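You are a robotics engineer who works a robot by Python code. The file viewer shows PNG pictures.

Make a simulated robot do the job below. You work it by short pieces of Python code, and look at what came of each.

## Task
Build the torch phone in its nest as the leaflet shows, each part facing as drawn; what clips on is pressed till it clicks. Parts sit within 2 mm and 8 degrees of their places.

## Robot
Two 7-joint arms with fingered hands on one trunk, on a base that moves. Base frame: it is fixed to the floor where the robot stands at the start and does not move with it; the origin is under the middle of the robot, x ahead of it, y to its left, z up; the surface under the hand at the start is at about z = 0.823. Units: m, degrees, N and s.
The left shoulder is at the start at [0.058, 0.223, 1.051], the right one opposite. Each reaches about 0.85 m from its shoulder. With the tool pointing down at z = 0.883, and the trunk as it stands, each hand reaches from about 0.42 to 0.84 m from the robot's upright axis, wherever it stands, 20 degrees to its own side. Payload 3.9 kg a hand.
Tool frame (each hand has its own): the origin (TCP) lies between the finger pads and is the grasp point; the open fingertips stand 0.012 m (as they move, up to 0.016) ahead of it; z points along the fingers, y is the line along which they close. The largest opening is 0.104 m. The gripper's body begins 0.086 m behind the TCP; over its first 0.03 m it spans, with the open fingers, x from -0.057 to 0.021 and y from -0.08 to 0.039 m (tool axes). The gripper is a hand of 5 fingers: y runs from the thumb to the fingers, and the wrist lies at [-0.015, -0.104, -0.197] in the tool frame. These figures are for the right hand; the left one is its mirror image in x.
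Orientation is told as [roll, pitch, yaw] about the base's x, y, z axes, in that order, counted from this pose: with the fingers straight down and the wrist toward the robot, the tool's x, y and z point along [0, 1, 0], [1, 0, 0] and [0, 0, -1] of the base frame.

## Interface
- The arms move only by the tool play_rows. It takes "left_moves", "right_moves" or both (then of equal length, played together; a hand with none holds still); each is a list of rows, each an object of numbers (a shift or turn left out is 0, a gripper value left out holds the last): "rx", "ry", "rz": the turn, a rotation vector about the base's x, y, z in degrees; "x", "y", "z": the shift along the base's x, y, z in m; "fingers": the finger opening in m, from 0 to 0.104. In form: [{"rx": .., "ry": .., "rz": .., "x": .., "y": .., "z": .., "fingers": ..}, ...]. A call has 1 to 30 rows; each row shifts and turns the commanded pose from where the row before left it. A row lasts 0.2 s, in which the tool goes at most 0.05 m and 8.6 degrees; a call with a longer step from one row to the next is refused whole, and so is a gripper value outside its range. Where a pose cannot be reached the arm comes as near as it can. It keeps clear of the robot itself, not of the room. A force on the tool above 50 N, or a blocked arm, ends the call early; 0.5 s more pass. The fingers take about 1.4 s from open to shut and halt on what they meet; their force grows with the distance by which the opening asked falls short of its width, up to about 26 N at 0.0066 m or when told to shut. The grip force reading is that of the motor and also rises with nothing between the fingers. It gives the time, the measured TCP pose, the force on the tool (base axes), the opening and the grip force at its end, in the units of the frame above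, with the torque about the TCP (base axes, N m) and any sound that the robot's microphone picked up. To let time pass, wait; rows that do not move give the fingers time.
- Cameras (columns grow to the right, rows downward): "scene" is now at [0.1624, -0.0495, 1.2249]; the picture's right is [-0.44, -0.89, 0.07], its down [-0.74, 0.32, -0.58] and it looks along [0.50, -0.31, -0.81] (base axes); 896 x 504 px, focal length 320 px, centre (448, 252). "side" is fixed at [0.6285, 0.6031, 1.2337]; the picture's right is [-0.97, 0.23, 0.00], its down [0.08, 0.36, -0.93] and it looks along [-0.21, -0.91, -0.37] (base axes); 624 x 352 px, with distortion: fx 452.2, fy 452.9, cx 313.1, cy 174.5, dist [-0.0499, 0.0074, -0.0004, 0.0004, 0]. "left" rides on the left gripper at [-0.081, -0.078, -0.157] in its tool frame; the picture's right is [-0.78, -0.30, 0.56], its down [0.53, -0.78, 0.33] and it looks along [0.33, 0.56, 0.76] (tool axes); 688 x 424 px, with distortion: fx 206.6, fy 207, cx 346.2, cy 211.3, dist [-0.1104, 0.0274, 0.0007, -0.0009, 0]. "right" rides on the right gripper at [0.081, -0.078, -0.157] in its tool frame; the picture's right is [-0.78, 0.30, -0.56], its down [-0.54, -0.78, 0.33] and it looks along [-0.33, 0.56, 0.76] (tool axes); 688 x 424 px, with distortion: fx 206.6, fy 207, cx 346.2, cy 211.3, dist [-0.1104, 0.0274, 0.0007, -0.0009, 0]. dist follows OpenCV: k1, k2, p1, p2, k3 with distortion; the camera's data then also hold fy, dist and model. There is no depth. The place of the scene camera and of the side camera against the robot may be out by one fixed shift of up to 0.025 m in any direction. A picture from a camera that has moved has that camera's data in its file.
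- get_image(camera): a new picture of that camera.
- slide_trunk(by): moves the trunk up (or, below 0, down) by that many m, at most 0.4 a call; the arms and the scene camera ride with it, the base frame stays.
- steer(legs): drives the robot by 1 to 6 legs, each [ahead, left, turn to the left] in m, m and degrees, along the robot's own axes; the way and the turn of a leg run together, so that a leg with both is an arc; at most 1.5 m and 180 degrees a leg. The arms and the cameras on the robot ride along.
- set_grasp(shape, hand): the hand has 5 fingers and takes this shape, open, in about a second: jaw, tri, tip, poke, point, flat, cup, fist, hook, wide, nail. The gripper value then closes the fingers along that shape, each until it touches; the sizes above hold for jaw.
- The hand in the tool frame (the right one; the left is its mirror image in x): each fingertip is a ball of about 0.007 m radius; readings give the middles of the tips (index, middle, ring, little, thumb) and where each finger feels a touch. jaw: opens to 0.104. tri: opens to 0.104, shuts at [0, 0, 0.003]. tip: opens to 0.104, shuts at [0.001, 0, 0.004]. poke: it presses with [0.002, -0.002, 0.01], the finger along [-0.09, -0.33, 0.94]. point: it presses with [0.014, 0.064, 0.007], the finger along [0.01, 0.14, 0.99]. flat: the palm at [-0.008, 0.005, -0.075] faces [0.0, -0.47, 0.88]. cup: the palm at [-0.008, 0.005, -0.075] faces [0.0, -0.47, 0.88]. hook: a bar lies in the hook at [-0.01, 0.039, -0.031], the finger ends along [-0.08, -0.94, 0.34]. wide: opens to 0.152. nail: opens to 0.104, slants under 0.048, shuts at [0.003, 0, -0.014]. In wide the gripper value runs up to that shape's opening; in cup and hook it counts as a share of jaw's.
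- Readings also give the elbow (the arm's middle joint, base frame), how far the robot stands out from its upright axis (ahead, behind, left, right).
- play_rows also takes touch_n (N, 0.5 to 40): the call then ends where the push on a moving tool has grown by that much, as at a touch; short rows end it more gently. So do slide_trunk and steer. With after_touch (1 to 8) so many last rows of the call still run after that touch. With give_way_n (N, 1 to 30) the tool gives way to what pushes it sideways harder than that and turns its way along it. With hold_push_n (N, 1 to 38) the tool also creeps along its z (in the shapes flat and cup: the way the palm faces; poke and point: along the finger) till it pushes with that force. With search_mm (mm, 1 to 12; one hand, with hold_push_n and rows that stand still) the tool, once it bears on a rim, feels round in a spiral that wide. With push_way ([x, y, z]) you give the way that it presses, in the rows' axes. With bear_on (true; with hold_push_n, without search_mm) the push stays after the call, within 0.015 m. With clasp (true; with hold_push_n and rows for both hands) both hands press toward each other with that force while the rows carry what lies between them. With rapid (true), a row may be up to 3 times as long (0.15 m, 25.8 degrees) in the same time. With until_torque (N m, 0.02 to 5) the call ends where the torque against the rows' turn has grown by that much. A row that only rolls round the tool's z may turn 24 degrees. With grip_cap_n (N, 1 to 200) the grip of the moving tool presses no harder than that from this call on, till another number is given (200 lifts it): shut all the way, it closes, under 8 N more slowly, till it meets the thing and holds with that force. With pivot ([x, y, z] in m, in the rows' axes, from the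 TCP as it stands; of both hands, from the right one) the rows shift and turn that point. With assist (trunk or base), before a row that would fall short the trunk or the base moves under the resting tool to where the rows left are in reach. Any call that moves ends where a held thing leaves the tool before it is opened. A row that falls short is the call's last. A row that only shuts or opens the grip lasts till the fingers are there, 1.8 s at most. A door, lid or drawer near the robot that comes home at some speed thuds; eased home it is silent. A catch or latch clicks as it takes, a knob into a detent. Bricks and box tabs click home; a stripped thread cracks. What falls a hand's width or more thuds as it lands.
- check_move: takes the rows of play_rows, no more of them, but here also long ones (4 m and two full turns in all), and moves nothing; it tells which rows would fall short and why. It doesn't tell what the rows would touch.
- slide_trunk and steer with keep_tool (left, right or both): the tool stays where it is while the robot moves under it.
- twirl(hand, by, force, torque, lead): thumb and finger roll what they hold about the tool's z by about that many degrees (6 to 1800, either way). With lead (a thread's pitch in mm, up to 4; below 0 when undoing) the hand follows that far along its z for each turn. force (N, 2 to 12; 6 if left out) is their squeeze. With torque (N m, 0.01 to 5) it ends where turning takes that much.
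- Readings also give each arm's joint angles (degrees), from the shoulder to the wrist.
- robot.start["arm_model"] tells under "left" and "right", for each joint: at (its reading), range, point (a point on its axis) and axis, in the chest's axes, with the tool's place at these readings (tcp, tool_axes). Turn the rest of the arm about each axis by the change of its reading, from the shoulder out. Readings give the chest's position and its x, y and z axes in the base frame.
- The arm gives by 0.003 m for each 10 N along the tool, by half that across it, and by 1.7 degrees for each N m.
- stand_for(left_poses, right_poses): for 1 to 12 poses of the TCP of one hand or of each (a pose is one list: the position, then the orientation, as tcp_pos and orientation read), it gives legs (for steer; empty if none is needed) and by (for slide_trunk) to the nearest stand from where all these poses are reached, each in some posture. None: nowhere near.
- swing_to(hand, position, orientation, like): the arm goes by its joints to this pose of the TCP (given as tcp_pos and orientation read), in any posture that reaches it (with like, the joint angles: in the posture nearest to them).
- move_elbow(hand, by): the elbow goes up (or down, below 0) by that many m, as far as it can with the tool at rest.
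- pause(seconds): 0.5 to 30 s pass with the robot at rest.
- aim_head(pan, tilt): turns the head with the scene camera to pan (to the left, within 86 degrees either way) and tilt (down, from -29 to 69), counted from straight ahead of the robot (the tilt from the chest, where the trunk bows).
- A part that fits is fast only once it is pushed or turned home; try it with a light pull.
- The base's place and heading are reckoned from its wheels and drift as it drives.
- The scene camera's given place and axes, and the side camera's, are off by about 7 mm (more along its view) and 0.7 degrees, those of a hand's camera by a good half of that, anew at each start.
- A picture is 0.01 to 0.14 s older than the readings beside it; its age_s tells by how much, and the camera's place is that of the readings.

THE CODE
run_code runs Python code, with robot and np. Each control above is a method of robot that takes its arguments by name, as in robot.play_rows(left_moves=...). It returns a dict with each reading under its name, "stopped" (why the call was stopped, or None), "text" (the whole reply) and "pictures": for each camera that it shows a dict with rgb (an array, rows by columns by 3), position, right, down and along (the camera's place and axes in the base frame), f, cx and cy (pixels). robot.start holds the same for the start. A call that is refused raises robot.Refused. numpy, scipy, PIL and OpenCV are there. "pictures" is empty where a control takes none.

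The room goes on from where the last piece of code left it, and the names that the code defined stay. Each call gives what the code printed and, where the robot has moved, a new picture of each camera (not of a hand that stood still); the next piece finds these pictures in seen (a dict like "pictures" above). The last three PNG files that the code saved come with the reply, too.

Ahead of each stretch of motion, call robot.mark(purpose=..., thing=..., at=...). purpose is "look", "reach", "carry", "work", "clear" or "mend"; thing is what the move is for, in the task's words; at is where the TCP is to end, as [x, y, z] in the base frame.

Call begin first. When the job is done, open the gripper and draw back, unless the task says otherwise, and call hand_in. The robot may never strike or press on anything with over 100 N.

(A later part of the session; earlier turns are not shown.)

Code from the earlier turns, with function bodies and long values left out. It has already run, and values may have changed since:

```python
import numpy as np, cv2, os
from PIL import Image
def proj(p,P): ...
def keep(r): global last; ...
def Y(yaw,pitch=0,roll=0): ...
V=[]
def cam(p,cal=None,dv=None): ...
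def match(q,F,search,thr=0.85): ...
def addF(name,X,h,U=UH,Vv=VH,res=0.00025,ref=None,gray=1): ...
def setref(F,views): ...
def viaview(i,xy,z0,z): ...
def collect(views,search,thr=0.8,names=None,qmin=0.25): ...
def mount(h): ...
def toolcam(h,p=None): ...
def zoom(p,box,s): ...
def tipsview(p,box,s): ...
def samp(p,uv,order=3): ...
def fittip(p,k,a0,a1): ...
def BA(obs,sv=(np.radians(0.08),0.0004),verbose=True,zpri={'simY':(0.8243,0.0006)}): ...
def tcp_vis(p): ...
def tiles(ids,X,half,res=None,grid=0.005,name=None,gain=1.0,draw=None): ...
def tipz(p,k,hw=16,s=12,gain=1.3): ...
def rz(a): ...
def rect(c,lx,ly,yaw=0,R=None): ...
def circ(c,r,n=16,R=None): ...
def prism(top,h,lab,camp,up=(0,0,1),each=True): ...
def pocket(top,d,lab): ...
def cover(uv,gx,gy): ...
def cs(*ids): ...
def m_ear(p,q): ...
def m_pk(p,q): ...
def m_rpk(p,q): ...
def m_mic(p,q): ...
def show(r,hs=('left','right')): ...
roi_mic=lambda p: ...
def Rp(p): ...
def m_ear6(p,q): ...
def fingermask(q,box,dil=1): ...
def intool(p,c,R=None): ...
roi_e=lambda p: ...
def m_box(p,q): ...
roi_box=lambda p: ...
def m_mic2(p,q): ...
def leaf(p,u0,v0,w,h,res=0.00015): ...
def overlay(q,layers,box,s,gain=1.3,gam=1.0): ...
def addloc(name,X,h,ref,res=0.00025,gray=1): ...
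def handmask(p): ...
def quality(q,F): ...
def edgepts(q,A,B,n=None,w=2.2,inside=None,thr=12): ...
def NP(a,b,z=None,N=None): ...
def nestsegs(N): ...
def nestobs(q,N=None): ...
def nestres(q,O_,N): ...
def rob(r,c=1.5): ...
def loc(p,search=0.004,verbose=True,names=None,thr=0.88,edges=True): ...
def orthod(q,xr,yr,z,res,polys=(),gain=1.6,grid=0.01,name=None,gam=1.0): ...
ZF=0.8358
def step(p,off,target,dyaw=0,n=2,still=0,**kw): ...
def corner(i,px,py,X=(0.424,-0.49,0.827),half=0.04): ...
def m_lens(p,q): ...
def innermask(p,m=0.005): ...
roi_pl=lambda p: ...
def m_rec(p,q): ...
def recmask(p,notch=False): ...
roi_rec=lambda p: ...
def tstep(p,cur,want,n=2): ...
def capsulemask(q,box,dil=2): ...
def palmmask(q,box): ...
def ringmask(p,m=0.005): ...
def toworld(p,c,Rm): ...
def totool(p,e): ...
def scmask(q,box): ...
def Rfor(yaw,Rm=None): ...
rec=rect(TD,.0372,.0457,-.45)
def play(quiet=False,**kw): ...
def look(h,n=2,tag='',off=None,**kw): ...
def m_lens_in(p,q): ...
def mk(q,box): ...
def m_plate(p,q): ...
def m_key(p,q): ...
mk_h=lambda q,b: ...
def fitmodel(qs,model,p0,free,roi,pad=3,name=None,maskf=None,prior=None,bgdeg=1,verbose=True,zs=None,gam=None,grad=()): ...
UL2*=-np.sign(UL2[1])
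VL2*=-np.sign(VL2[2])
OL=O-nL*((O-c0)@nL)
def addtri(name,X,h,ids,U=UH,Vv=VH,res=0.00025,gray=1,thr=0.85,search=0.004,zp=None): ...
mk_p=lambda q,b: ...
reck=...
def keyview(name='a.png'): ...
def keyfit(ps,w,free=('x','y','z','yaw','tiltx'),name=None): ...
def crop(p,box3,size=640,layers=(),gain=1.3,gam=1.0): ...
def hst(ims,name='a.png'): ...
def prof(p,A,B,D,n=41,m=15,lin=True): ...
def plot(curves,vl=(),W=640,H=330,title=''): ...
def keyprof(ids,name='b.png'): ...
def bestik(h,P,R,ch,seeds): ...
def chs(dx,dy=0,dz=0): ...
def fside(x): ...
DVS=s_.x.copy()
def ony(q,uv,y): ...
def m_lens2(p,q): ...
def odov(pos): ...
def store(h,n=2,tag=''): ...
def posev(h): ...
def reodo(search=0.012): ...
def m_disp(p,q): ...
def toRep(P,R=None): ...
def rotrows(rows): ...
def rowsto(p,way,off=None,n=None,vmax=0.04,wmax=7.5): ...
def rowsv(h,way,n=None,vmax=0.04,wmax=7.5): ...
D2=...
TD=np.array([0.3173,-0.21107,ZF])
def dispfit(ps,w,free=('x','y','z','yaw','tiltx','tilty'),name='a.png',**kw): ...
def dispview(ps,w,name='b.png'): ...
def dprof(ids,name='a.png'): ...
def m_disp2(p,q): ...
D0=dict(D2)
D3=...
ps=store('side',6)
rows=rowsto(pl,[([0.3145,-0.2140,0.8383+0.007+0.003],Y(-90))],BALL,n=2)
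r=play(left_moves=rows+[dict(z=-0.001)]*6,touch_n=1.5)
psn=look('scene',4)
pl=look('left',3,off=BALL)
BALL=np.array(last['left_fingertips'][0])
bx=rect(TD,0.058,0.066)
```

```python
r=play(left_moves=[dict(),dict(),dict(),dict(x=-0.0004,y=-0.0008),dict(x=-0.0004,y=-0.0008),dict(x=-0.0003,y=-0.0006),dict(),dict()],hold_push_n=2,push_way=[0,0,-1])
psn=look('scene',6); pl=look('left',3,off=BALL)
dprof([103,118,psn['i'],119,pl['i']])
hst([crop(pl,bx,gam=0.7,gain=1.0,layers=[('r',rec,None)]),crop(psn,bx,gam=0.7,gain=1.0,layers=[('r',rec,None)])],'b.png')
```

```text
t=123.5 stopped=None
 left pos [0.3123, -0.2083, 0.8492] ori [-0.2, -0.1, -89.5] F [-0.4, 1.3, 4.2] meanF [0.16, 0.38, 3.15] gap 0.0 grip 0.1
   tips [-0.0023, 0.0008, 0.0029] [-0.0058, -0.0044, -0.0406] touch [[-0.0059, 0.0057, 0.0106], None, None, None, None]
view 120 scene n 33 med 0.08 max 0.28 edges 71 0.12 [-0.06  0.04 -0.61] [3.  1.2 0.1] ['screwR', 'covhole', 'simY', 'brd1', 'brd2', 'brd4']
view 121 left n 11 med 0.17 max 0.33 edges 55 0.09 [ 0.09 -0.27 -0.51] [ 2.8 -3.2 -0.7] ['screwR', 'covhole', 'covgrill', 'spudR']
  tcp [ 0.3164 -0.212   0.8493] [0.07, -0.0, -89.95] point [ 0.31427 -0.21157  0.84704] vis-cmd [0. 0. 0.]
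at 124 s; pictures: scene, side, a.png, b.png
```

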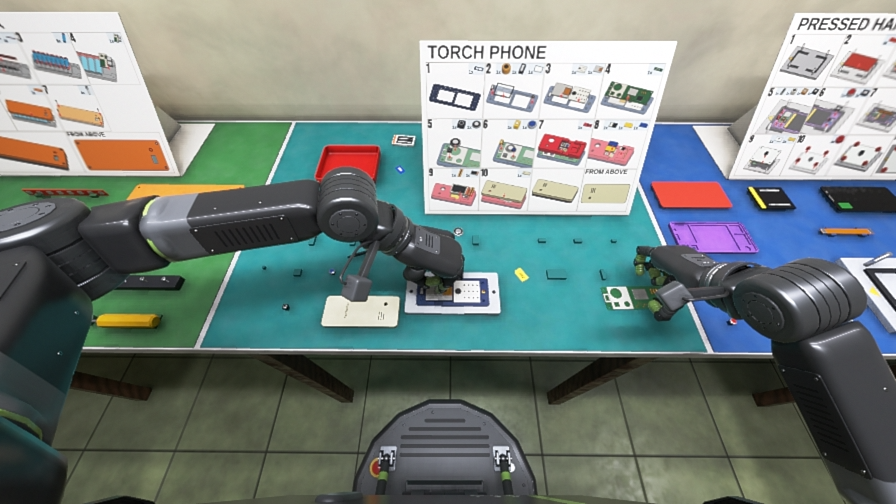

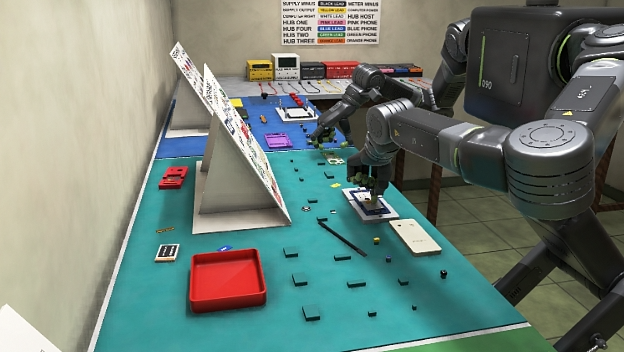

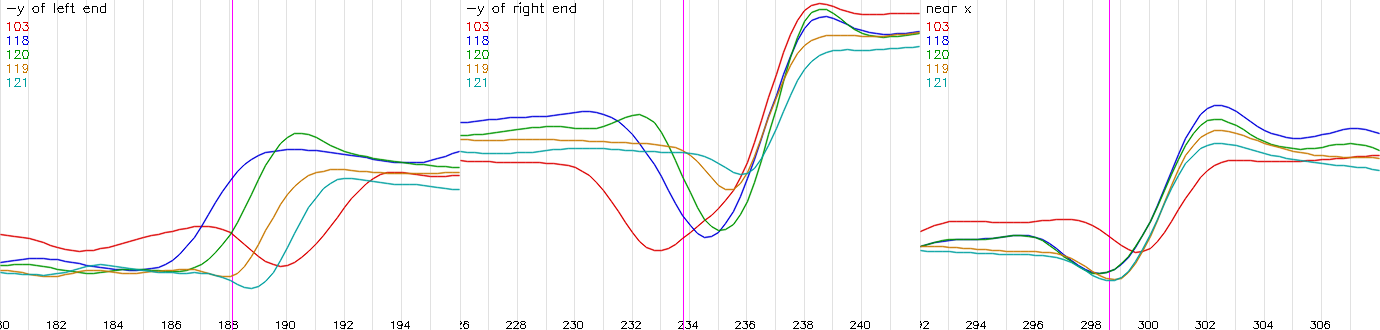

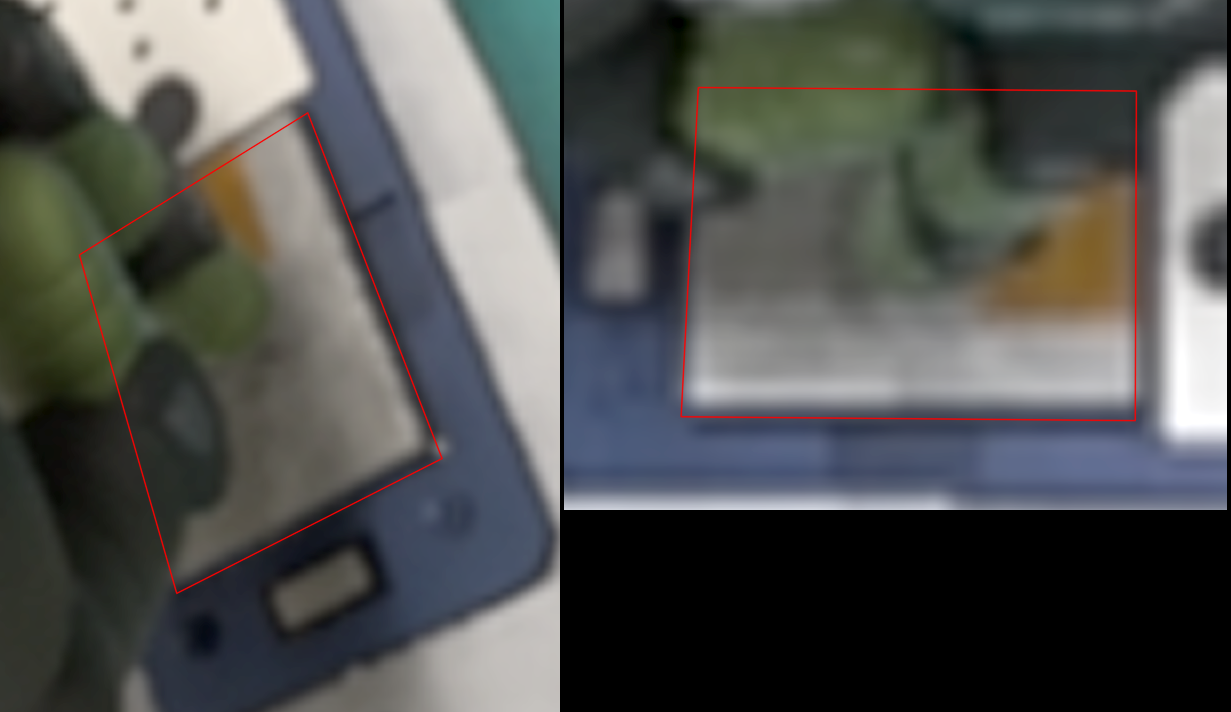

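```python
def m_glass(p,q):
    c=np.array([p['x'],p['y'],p['z']]); R=Rp(p)
    return [('f',rect([0.3171,-0.2349,ZF],0.0525,0.1245,-0.45),None),('k',rect([0.31704,-0.2597,0.8364],0.0408,0.0448,-0.45),None),('rs',rec,None),('g',rect(c,p['lx'],p['ly'],R=R),rect(TD,0.0372+p['e'],0.0457+p['e'],-0.45))]
G0=dict(x=0.3173,y=-0.2111,z=0.834,lx=0.0314,ly=0.0398,yaw=-0.45,tiltx=0,tilty=0,blur=1.0,e=0.0)
roiG=lambda p:rect(TD,0.036,0.0445,-0.45)
G1=fitmodel(cs(88,89,93,95,103,104),m_glass,G0,['x','y','z','yaw','tiltx','tilty','lx','ly'],roiG,pad=1,name='a.png',bgdeg=0,grad=('g',))
G2=fitmodel(cs(88,89,93,95,103,104),m_glass,G1,['x','y','z'],roiG,pad=1,bgdeg=0,grad=('g',))
tiles([86,88,93,95,104,105],list(TD),0.03,name='b.png',gain=1.4,draw=[rec],grid=0)
```

```text
x=317.86(0.03) y=-211.33(0.04) z=833.13(0.05) yaw=-1.66(0.13) tiltx=-4.25(0.19) tilty=3.70(0.31) lx=31.88(0.08) ly=40.42(0.10) rms 8.2
x=317.86(0.03) y=-211.33(0.04) z=833.13(0.05) rms 8.2
at 124 s; pictures: a.png, b.png
```

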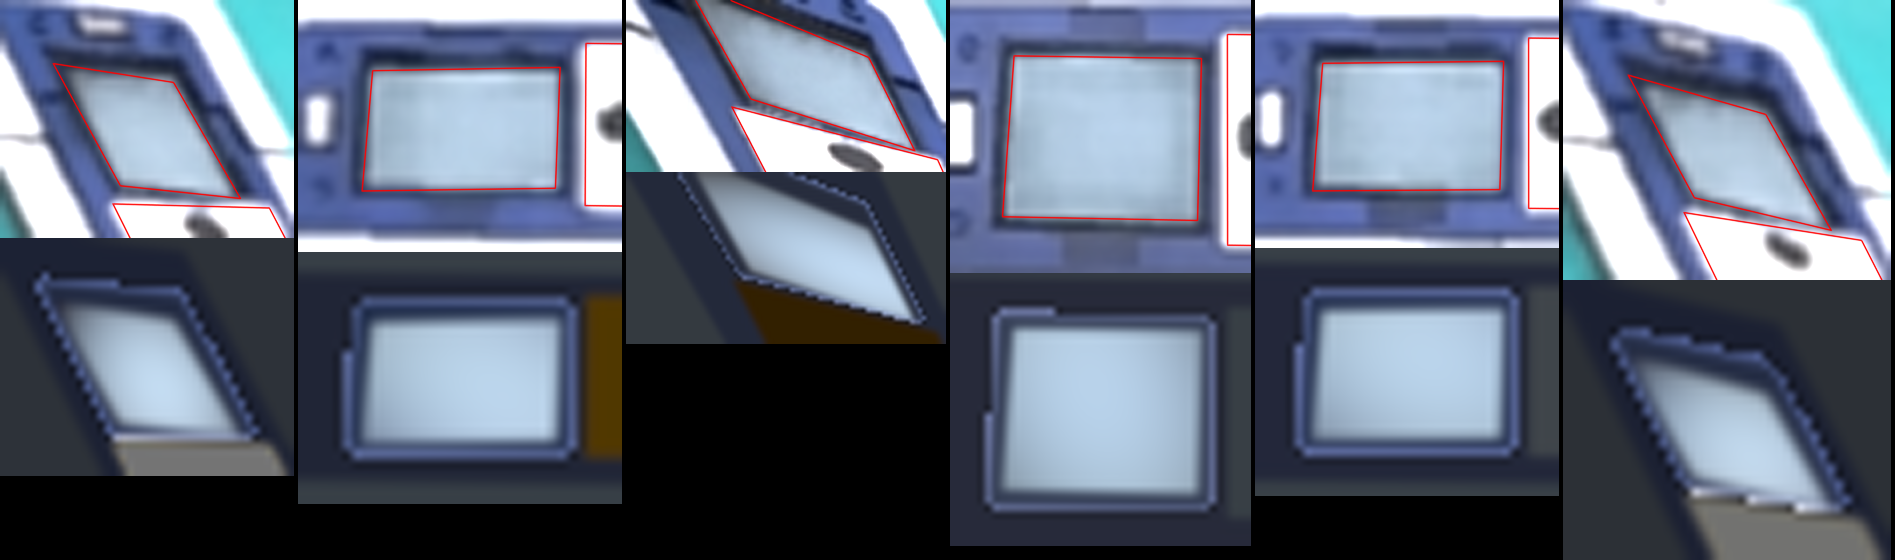

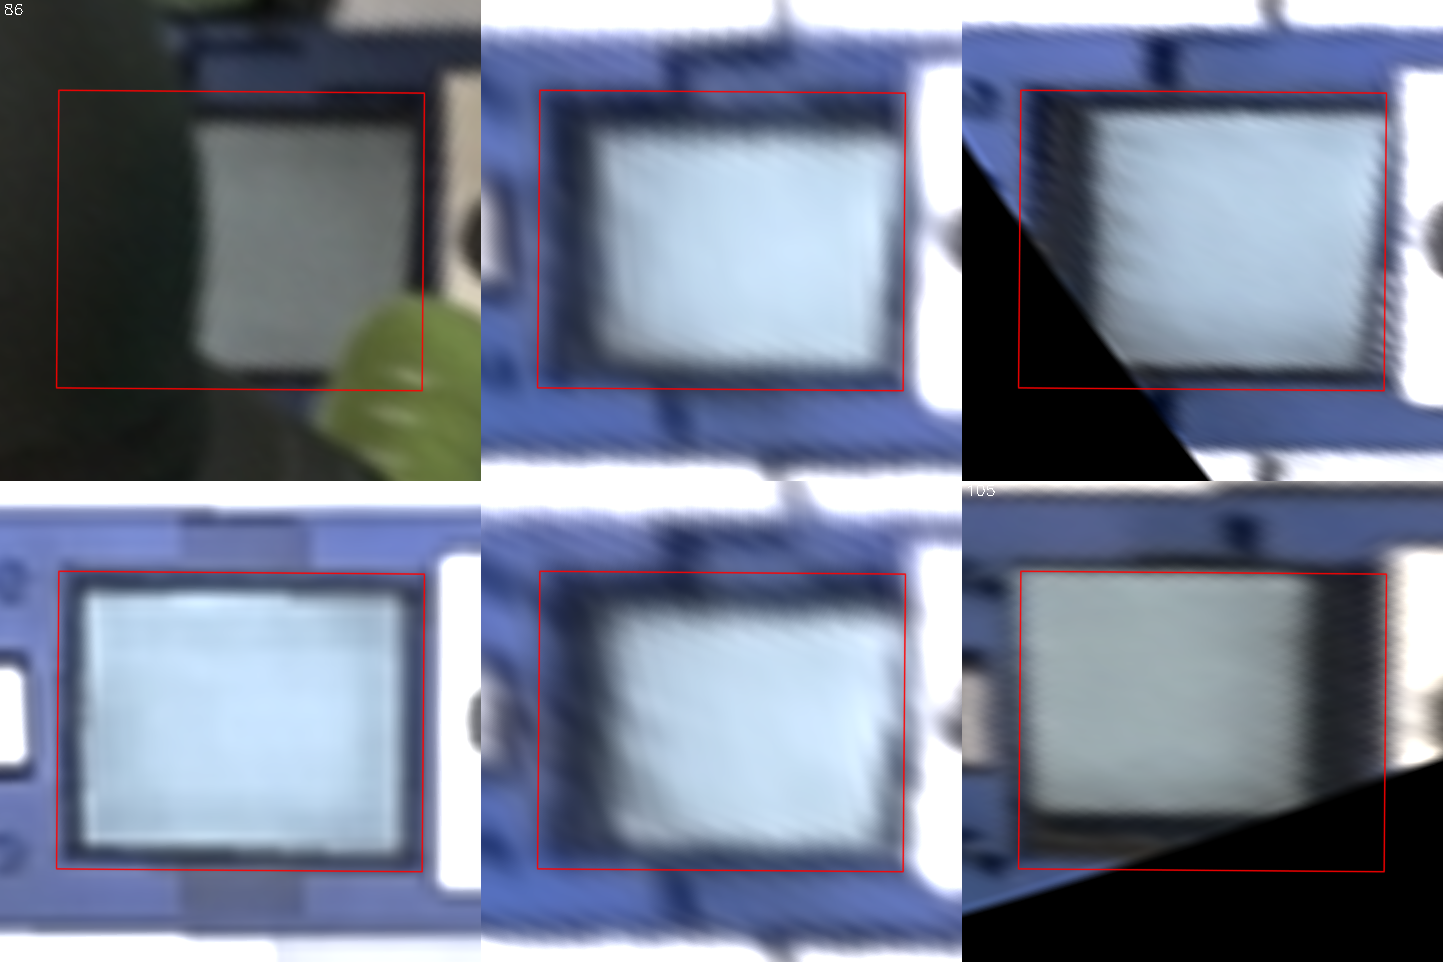

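```python
def best_views(X,n=6,cams=('left','right','scene')):
    out=[]
    for v in V:
        if v['cam'] not in cams: continue
        q=cam(v); d=np.array(X)-q['position']
        if d@q['along']<0.3*np.linalg.norm(d): continue
        uv=proj(q,np.array([X]))[0]; H,W=q['rgb'].shape[:2]
        if not(25<uv[0]<W-25 and 25<uv[1]<H-25): continue
        J=np.stack([proj(q,np.array([X])+e*1e-3)[0]-uv for e in (np.array([0,1,0]),np.array([0.5,0,0.866]))],1)
        out.append((round(float(np.sqrt(abs(np.linalg.det(J)))),2),v['i'],v['cam'],np.round(uv).astype(int).tolist()))
    return sorted(out,reverse=True)[:n]
print(best_views([0.60,-0.45,1.0],14)); print(best_views([0.60,-0.55,1.0],14))
```

```text
[(1.51, 26, 'right', [655, 325]), (1.32, 36, 'right', [656, 260]), (1.09, 10, 'right', [596, 323]), (0.91, 33, 'left', [67, 216]), (0.9, 32, 'left', [70, 217]), (0.89, 31, 'left', [72, 216]), (0.87, 28, 'left', [76, 218]), (0.83, 34, 'left', [87, 219]), (0.81, 29, 'right', [579, 222]), (0.7, 93, 'right', [423, 87]), (0.68, 5, 'left', [353, 49]), (0.67, 97, 'scene', [597, 172]), (0.66, 95, 'scene', [596, 172]), (0.66, 92, 'scene', [596, 172])]
[(1.16, 29, 'right', [624, 301]), (0.86, 108, 'right', [481, 28]), (0.74, 93, 'right', [459, 147]), (0.73, 8, 'right', [544, 286]), (0.67, 97, 'scene', [663, 172]), (0.66, 95, 'scene', [663, 172]), (0.66, 92, 'scene', [663, 172]), (0.63, 33, 'left', [102, 166]), (0.62, 32, 'left', [103, 167]), (0.62, 31, 'left', [105, 167]), (0.61, 28, 'left', [108, 168]), (0.59, 120, 'scene', [629, 107]), (0.59, 118, 'scene', [629, 107]), (0.59, 115, 'scene', [629, 107])]
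at 124 s; pictures: none, as the robot has not moved
```

```python
print(OL,UL2,VL2)
def uvl(X): d=np.array(X)-OL; return d@UL2,d@VL2
print(uvl([0.60,-0.45,1.0]),uvl([0.60,-0.55,1.0]))
u3,v3=uvl([0.60,-0.45,1.0])
ims=[leaf(V[i],u3-0.06,v3-0.05,0.21,0.09,0.00016) for i in(26,36,29)]
print([type(i) for i in ims])
Image.fromarray(np.clip(np.vstack([i[0] if isinstance(i,tuple) else i for i in ims]),0,255).astype(np.uint8)).save('a.png')
```

```text
[ 0.64653306 -0.18480967  1.08900898] [-0.00847122 -0.99996412  0.        ] [-0.50105679  0.00424472 -0.86540399]
(np.float64(0.2655750058257255), np.float64(0.09921877245280394)) (np.float64(0.36557141768009316), np.float64(0.09879430082033519))
[<class 'numpy.ndarray'>, <class 'numpy.ndarray'>, <class 'numpy.ndarray'>]
at 124 s; pictures: a.png
```

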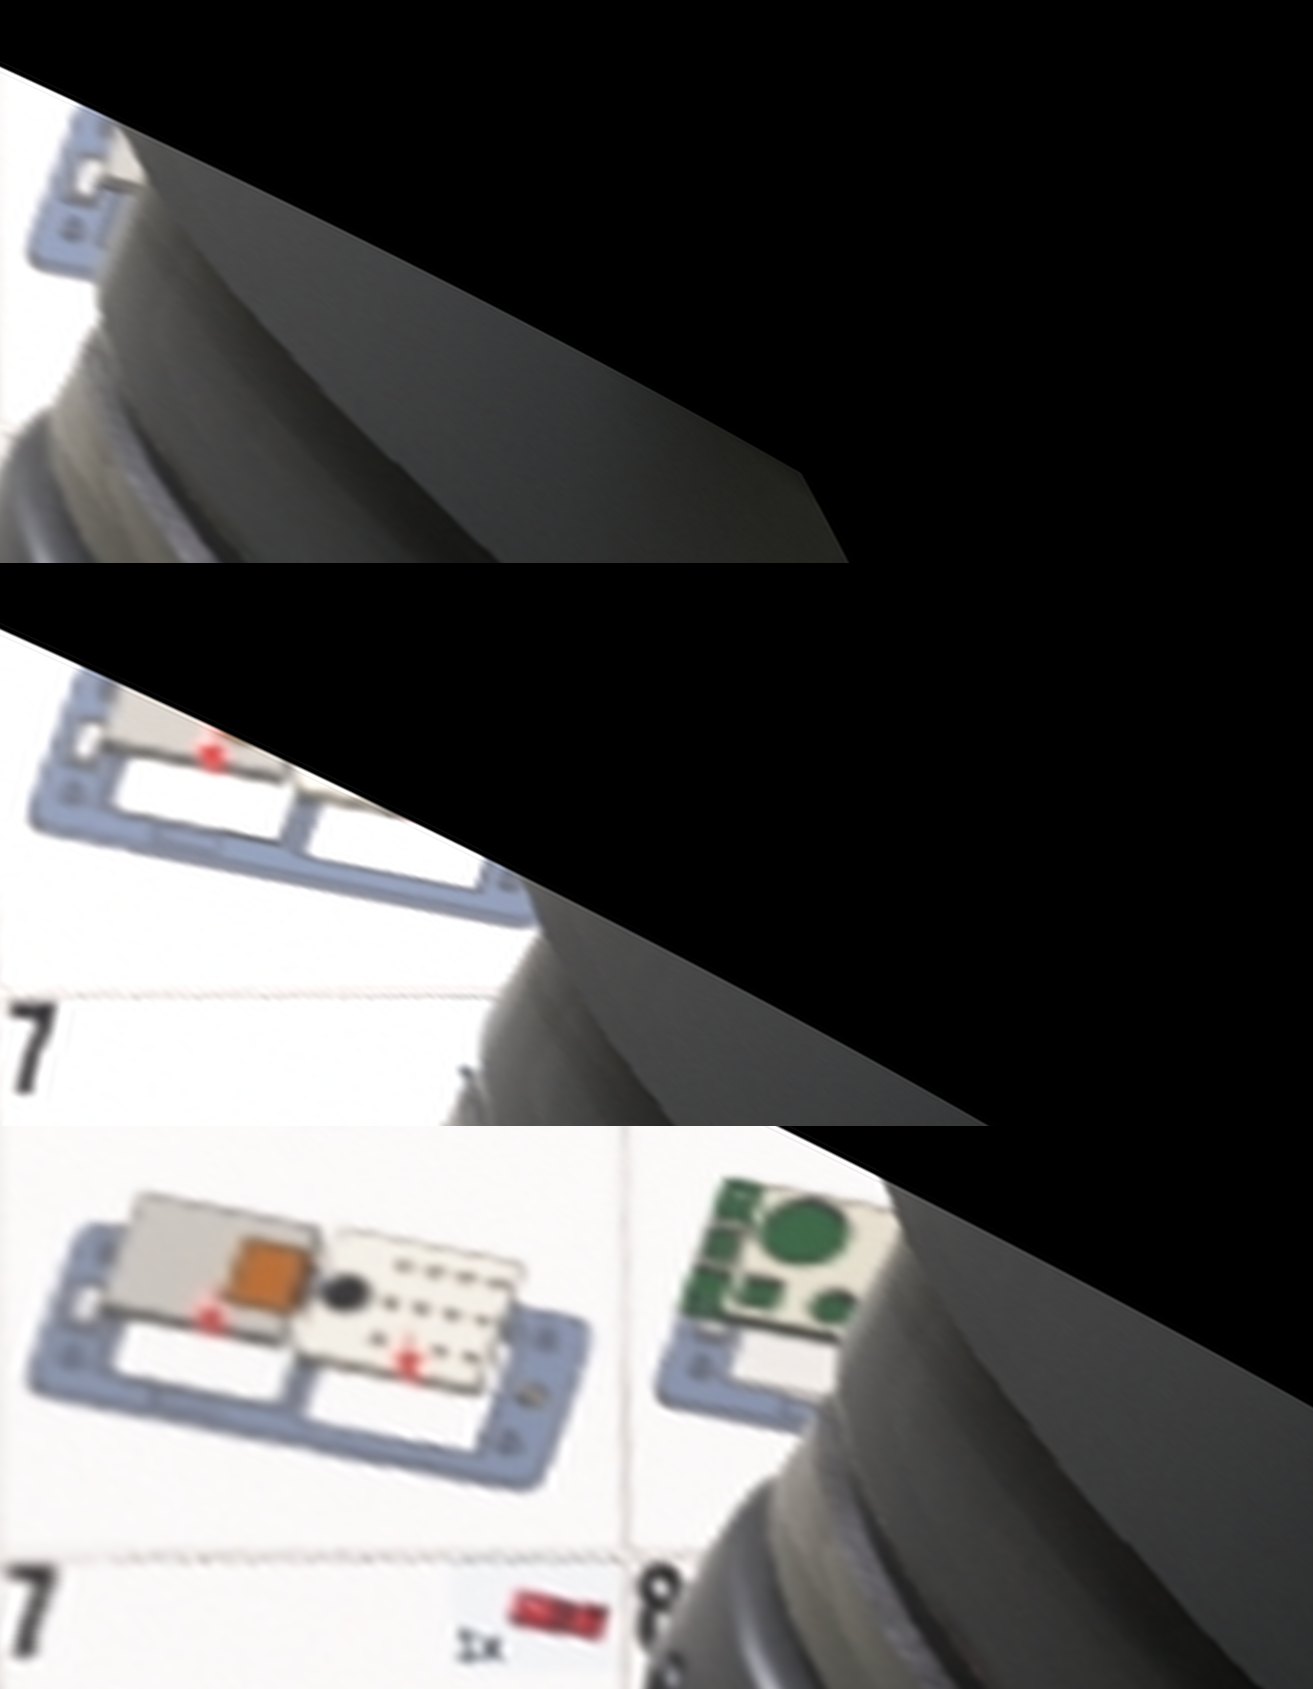

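```python
ps=store('side',10)
bx2=np.vstack([rect([0.3173,-0.205,0.83],0.07,0.08),rect([0.3173,-0.205,0.842],0.07,0.08)])
hst([crop(V[i],bx2,gam=0.7,gain=1.0,size=450) for i in(91,117,ps['i'])],'a.png')
bx3=np.vstack([rect([0.738,0.02,0.82],0.06,0.07),rect([0.738,0.02,0.83],0.06,0.07)])
hst([crop(V[91],bx3,gam=0.7,gain=1.0,size=600),crop(V[94],bx3,gam=0.7,gain=1.0,size=600)],'b.png')
```

```text
at 124 s; pictures: a.png, b.png
```

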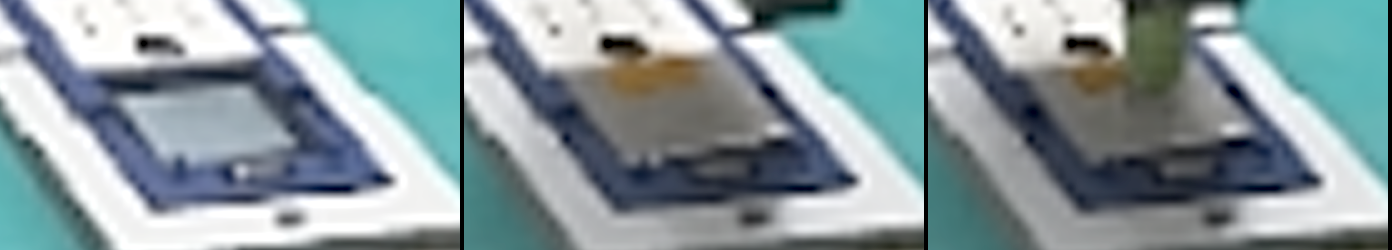

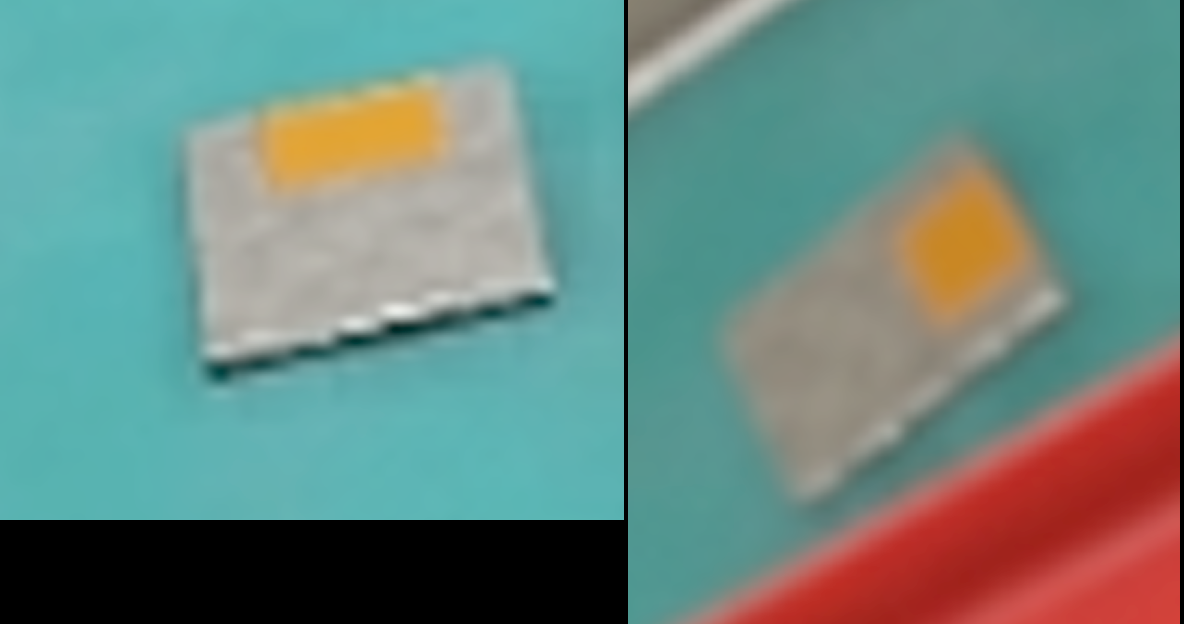

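```python
r=play(left_moves=[dict(x=0.0007,y=0.0003),dict(x=0.0007,y=0.0003),dict(x=0.0006,y=0.0002),dict(x=0.0005),dict(),dict()],hold_push_n=2,push_way=[0,0,-1])
psn=look('scene',6); pl=look('left',3,off=BALL); ps=store('side',6)
dprof([103,120,psn['i'],121,pl['i']])
hst([crop(pl,bx,gam=0.7,gain=1.0,layers=[('r',rec,None)],size=500),crop(psn,bx,gam=0.7,gain=1.0,layers=[('r',rec,None)],size=500),crop(ps,bx2,gam=0.7,gain=1.0,size=450)],'b.png')
```

```text
t=125.5 stopped=None
 left pos [0.3154, -0.2081, 0.8496] ori [-0.2, -0.1, -89.5] F [0.3, 1.4, 2.7] meanF [-0.05, 0.5, 1.98] gap 0.0 grip 0.0
   tips [-0.0019, 0.0026, 0.0037] [-0.0058, -0.0044, -0.0406] touch [[-0.0045, 0.0055, 0.0113], None, None, None, None]
view 123 scene n 33 med 0.07 max 0.26 edges 70 0.12 [-0.05  0.05 -0.62] [3.1 1.1 0.1] ['screwR', 'covhole', 'simY', 'brd1', 'brd2', 'brd4']
view 124 left n 11 med 0.15 max 0.35 edges 56 0.08 [ 0.11 -0.15 -0.51] [ 2.4 -2.4 -0.7] ['screwR', 'covhole', 'covgrill', 'spudR']
  tcp [ 0.3178 -0.2113  0.8492] [0.03, 0.04, -89.95] point [ 0.31574 -0.21092  0.84687] vis-cmd [0. 0. 0.]
at 127 s; pictures: scene, side, a.png, b.png
```

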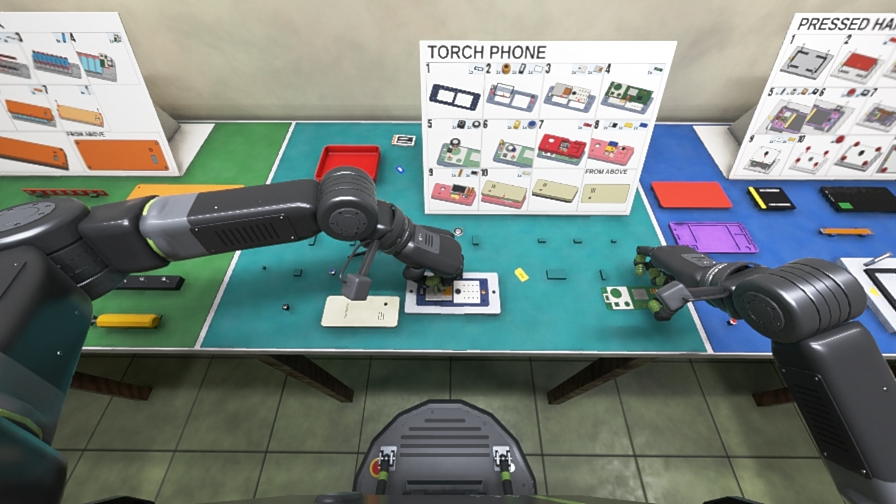

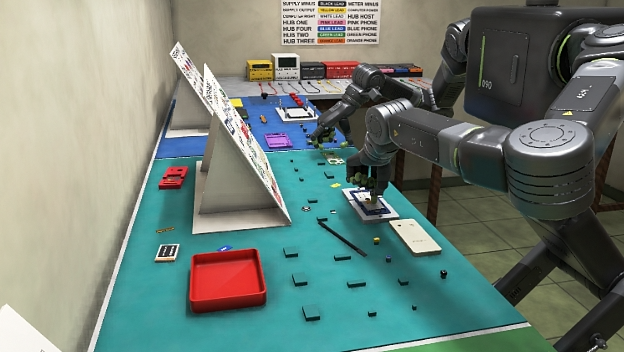

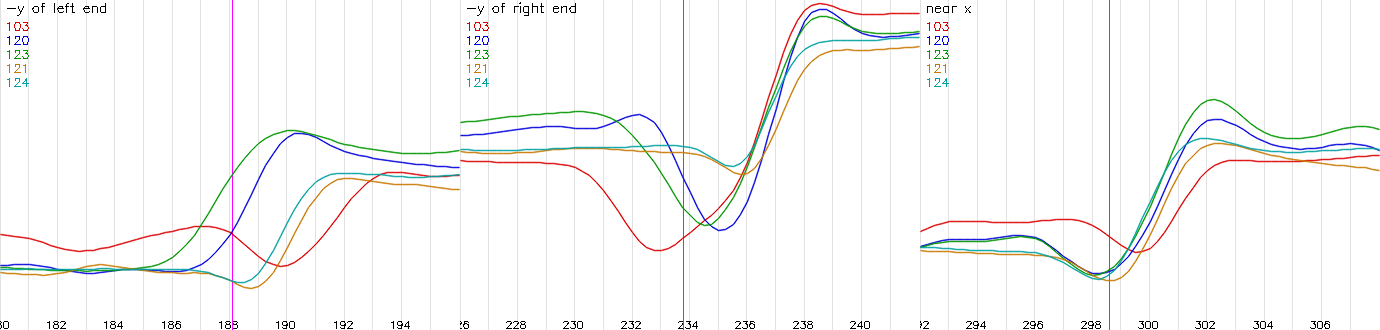

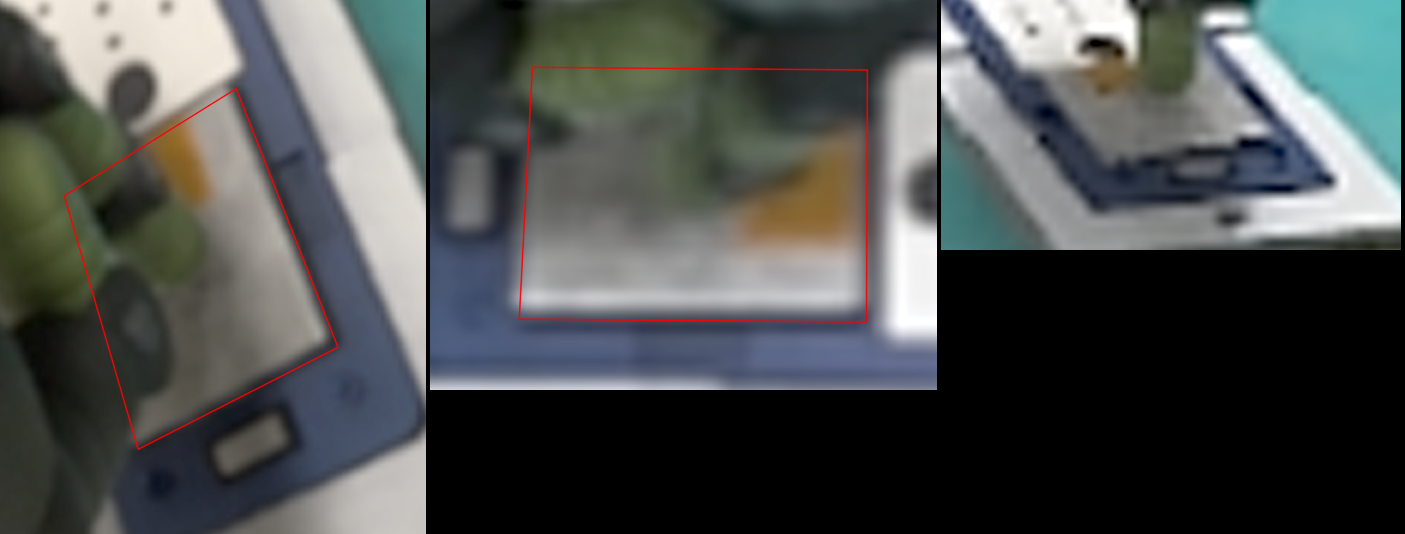

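```python
r=play(left_moves=[dict(x=0.0007),dict(x=0.0007),dict(x=0.0006),dict(),dict(),dict()],hold_push_n=2,push_way=[0,0,-1])
psn=look('scene',6); pl=look('left',3,off=BALL); ps=store('side',6)
dprof([103,123,psn['i'],124,pl['i']])
hst([crop(pl,bx,gam=0.7,gain=1.0,layers=[('r',rec,None)],size=500),crop(psn,bx,gam=0.7,gain=1.0,layers=[('r',rec,None)],size=500),crop(ps,bx2,gam=0.7,gain=1.0,size=450)],'b.png')
```

```text
t=128.9 stopped=None
 left pos [0.3166, -0.2068, 0.8489] ori [-0.2, -0.1, -89.5] F [0.7, -0.3, 1.0] meanF [-0.22, -0.09, 1.7] gap 0.0 grip 0.1
   tips [-0.0021, 0.0011, 0.0037] [-0.0058, -0.0044, -0.0406] touch [[-0.0049, 0.004, 0.0108], None, None, None, None]
view 126 scene n 33 med 0.07 max 0.28 edges 71 0.12 [-0.06  0.04 -0.61] [3.  1.2 0.2] ['screwR', 'covhole', 'simY', 'brd1', 'brd2', 'brd4']
view 127 left n 11 med 0.14 max 0.36 edges 56 0.08 [-0.01 -0.28 -0.45] [ 2.7 -1.  -0.6] ['screwR', 'covhole', 'covgrill', 'spudR']
  tcp [ 0.3202 -0.2112  0.8493] [0.02, 0.0, -89.96] point [ 0.31813 -0.21075  0.84696] vis-cmd [0. 0. 0.]
at 129 s; pictures: scene, side, a.png, b.png
```

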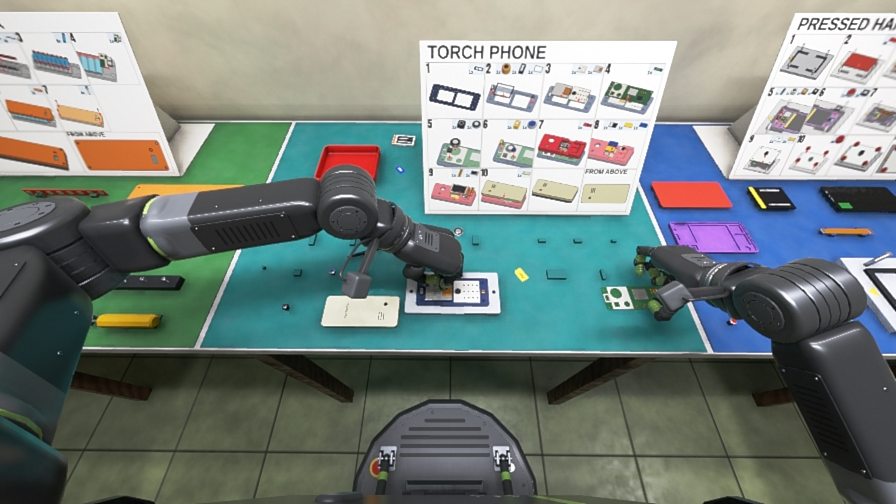

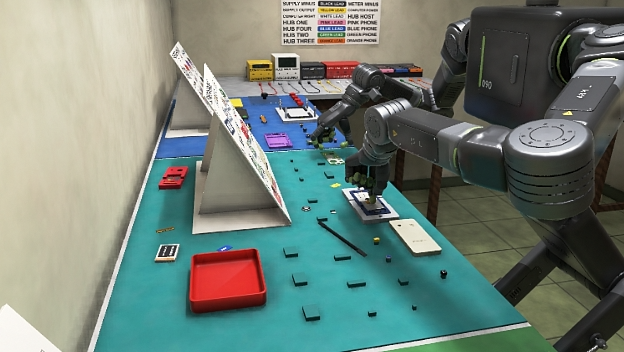

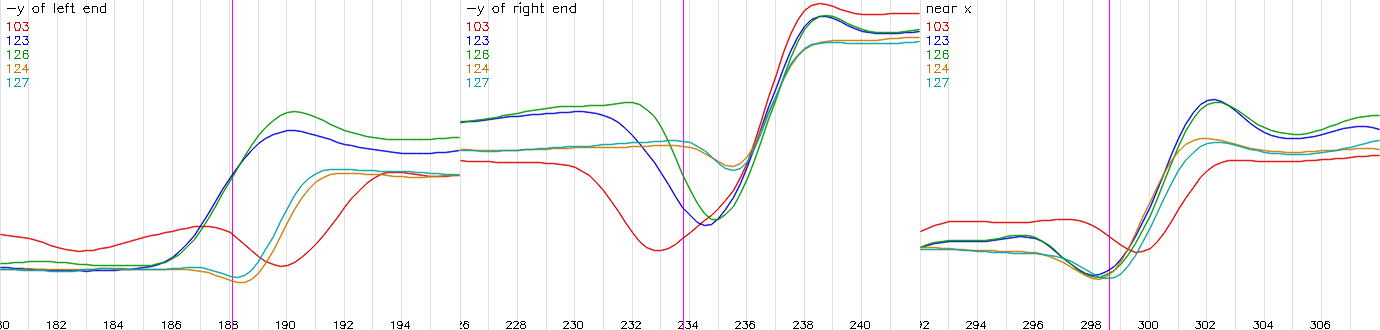

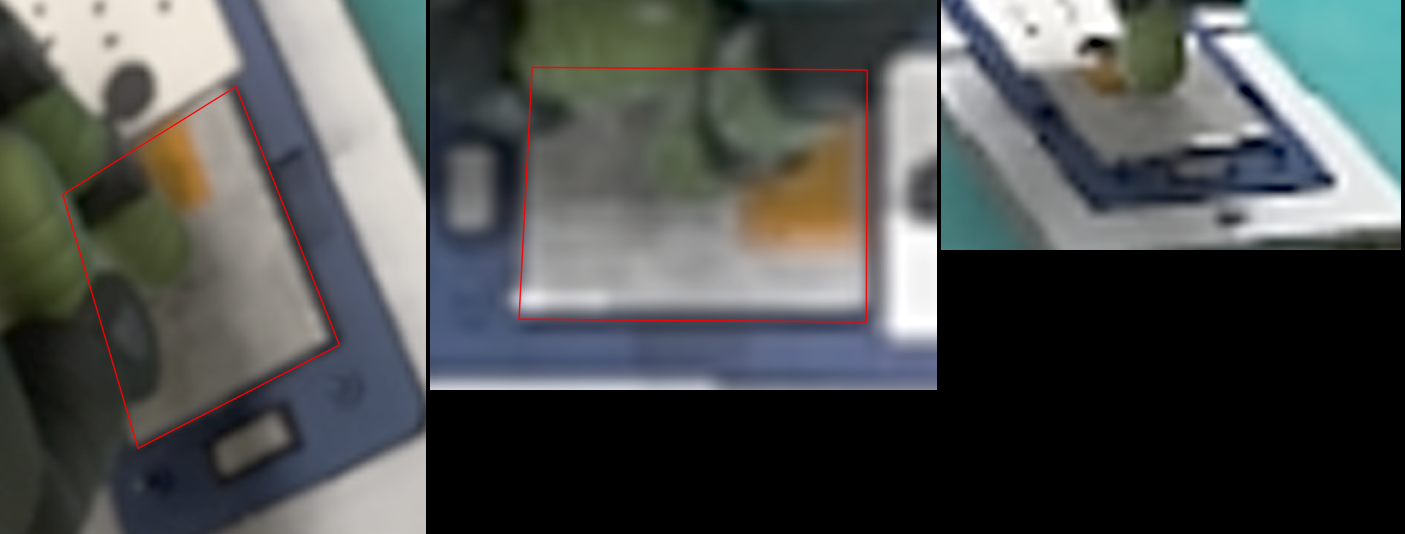

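```python
def locside(p,verbose=True):
    p['dv']=DVS.copy(); p['dv0']=DVS.copy(); p['sv']=np.r_[[np.radians(.1)]*3,[.003]*3]
    for it in range(2): loc(p,search=0.006,verbose=verbose and it==1)
    return p
for i in(91,117,122,125,128): locside(V[i])
def m_disp3(p,q):
    c=np.array([p['x'],p['y'],p['z']]); R=Rp(p); top=rect(c,p['lx'],p['ly'],R=R)
    bot=top-R[:,2]*p['h']; bot[:,2]=np.maximum(bot[:,2],np.minimum(ZF,top[:,2]))
    f=np.array([p['fx'],p['fy'],0])
    return [('f',rect([0.3171,-0.2349,ZF]+f,0.0525,0.1245,-0.45),None),('k',rect([0.31704,-0.2597,0.8364]+f,0.0408,0.0448,-0.45),None),('es',rect([0.3175,-0.1813,0.8365]+f,0.014,0.007,-0.45),None),('e',rect([0.3175,-0.1813,0.8365]+f,0.0115,0.0045,-0.45),None),
            ('rs',rec+f,None),('rs',np.vstack([top,bot]),None),('b',top,None),('o',rect(c+R@[0,p['oy'],0],p['olx'],p['oly'],R=R),None)]
D0=dict(D3,lx=0.0364,ly=0.045,h=0.0028,fx=0,fy=0)
D5=fitmodel(cs(115,116,117),m_disp3,D0,['x','y','z','yaw','tiltx','tilty'],roi_pl,pad=2,name='a.png',maskf=capsulemask,bgdeg=0,grad=('b','f'))
D6=fitmodel(cs(115,116,117),m_disp3,D5,['x','y','z','yaw','tiltx','tilty','lx','ly'],roi_pl,pad=2,maskf=capsulemask,bgdeg=0,grad=('b','f'))
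print(np.round(roi_pl(D5)*1e3,1))
hst([crop(V[i],bx2,gam=0.7,gain=1.0,size=650,layers=[('r',rec,None),('r',reck+[0,0,0.0006],None),('f',rect([0.3171,-0.2349,ZF],0.0525,0.1245,-0.45),None)]) for i in(91,117)],'b.png')
```

```text
view 91 side n 0 med 0.00 max 0.00 edges 80 0.13 [-0.34  0.31  0.13] [6.7 0.1 4.1] []
view 117 side n 1 med 0.09 max 0.09 edges 80 0.18 [-0.38  0.32  0.03] [9.1 2.2 4.5] ['spudL']
view 122 side n 1 med 0.08 max 0.08 edges 70 0.16 [-0.4   0.32  0.06] [8.8 2.5 4.3] ['spudL']
view 125 side n 1 med 0.07 max 0.07 edges 69 0.17 [-0.41  0.33  0.07] [8.8 2.9 4.4] ['spudL']
view 128 side n 1 med 0.08 max 0.08 edges 67 0.18 [-0.41  0.32  0.07] [8.7 2.8 4.4] ['spudL']
x=317.47(0.11) y=-210.97(0.11) z=838.06(0.19) yaw=-0.01(0.25) tiltx=-0.68(0.46) tilty=2.14(0.35) rms 13.1
x=317.70(0.09) y=-210.99(0.12) z=837.77(0.15) yaw=-0.45(0.25) tiltx=-1.49(0.44) tilty=3.41(0.33) lx=37.09(0.14) ly=44.65(0.21) rms 13.0
[[ 335.7 -188.5  837.1]
 [ 299.3 -188.5  838.5]
 [ 299.3 -233.5  839. ]
 [ 335.7 -233.5  837.6]]
at 129 s; pictures: a.png, b.png
```

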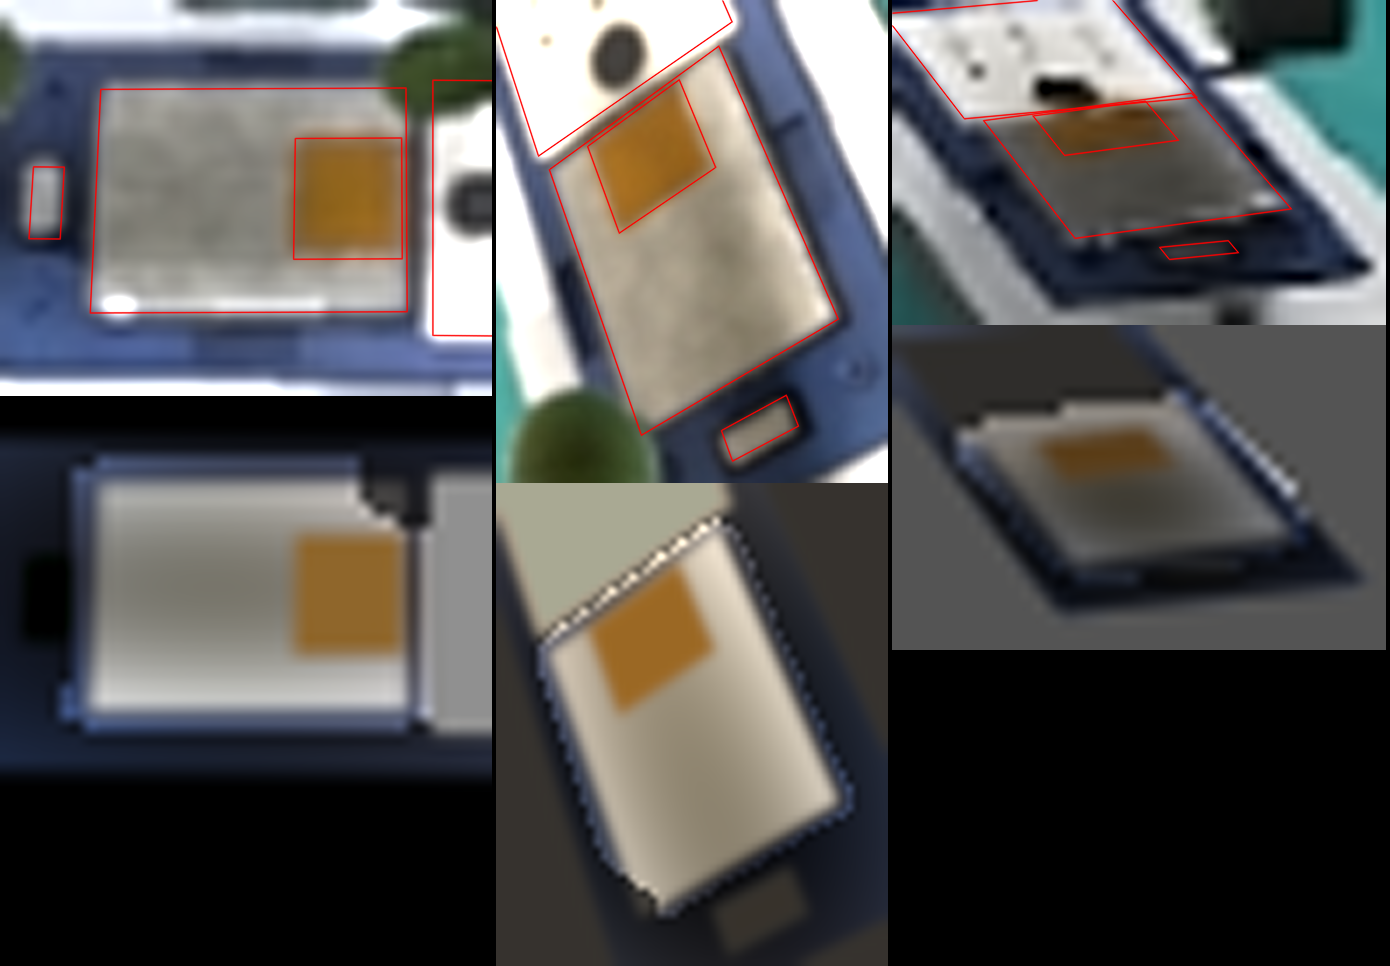

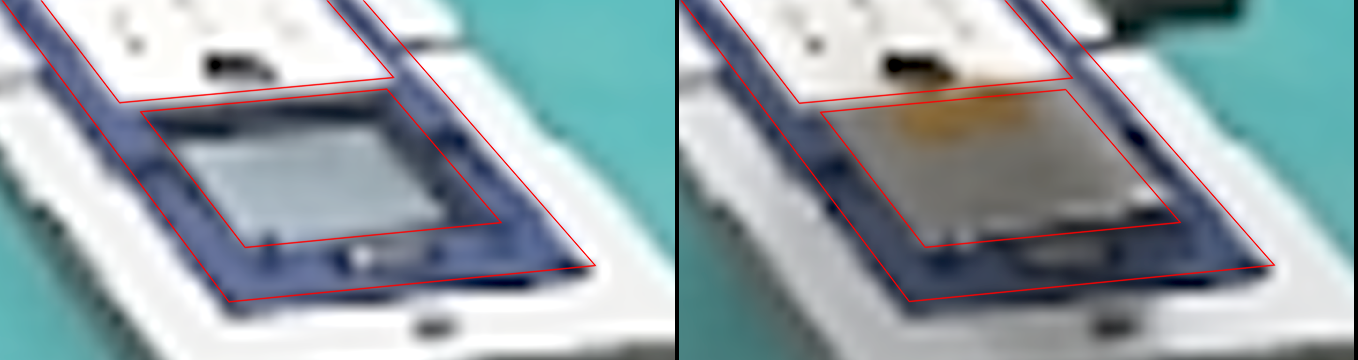

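```python
BALL=np.array([-0.0021,0.001,0.0035])
rows=rowsto(pl,[([0.316,-0.2110,0.8495],Y(-90)),([0.291,-0.2110,0.8485],Y(-90))],BALL,n=3)
rows=[dict(z=0.003),dict(x=-0.014),dict(x=-0.0135,z=-0.001),dict(z=-0.0042),dict()]
r=play(left_moves=rows)
pl=look('left',3,off=BALL)
```

```text
t=130.5 stopped=None
 left pos [0.2906, -0.2069, 0.8457] ori [-0.2, -0.1, -89.5] F [-0.5, -0.1, 0.0] meanF None gap 0.0 grip 0.2
   tips [-0.0028, -0.002, 0.0019] [-0.0058, -0.0044, -0.0406] touch None
view 129 left n 10 med 0.19 max 0.32 edges 48 0.09 [ 0.14 -0.16 -0.43] [ 3.8 -1.8  0.1] ['screwL', 'covgrill', 'spudR']
  tcp [ 0.2934 -0.2108  0.8461] [0.04, 0.11, -89.93] point [ 0.29132 -0.21181  0.84256] vis-cmd [ 0.7  0.3 -1. ]
at 131 s; pictures: scene, left, side
```

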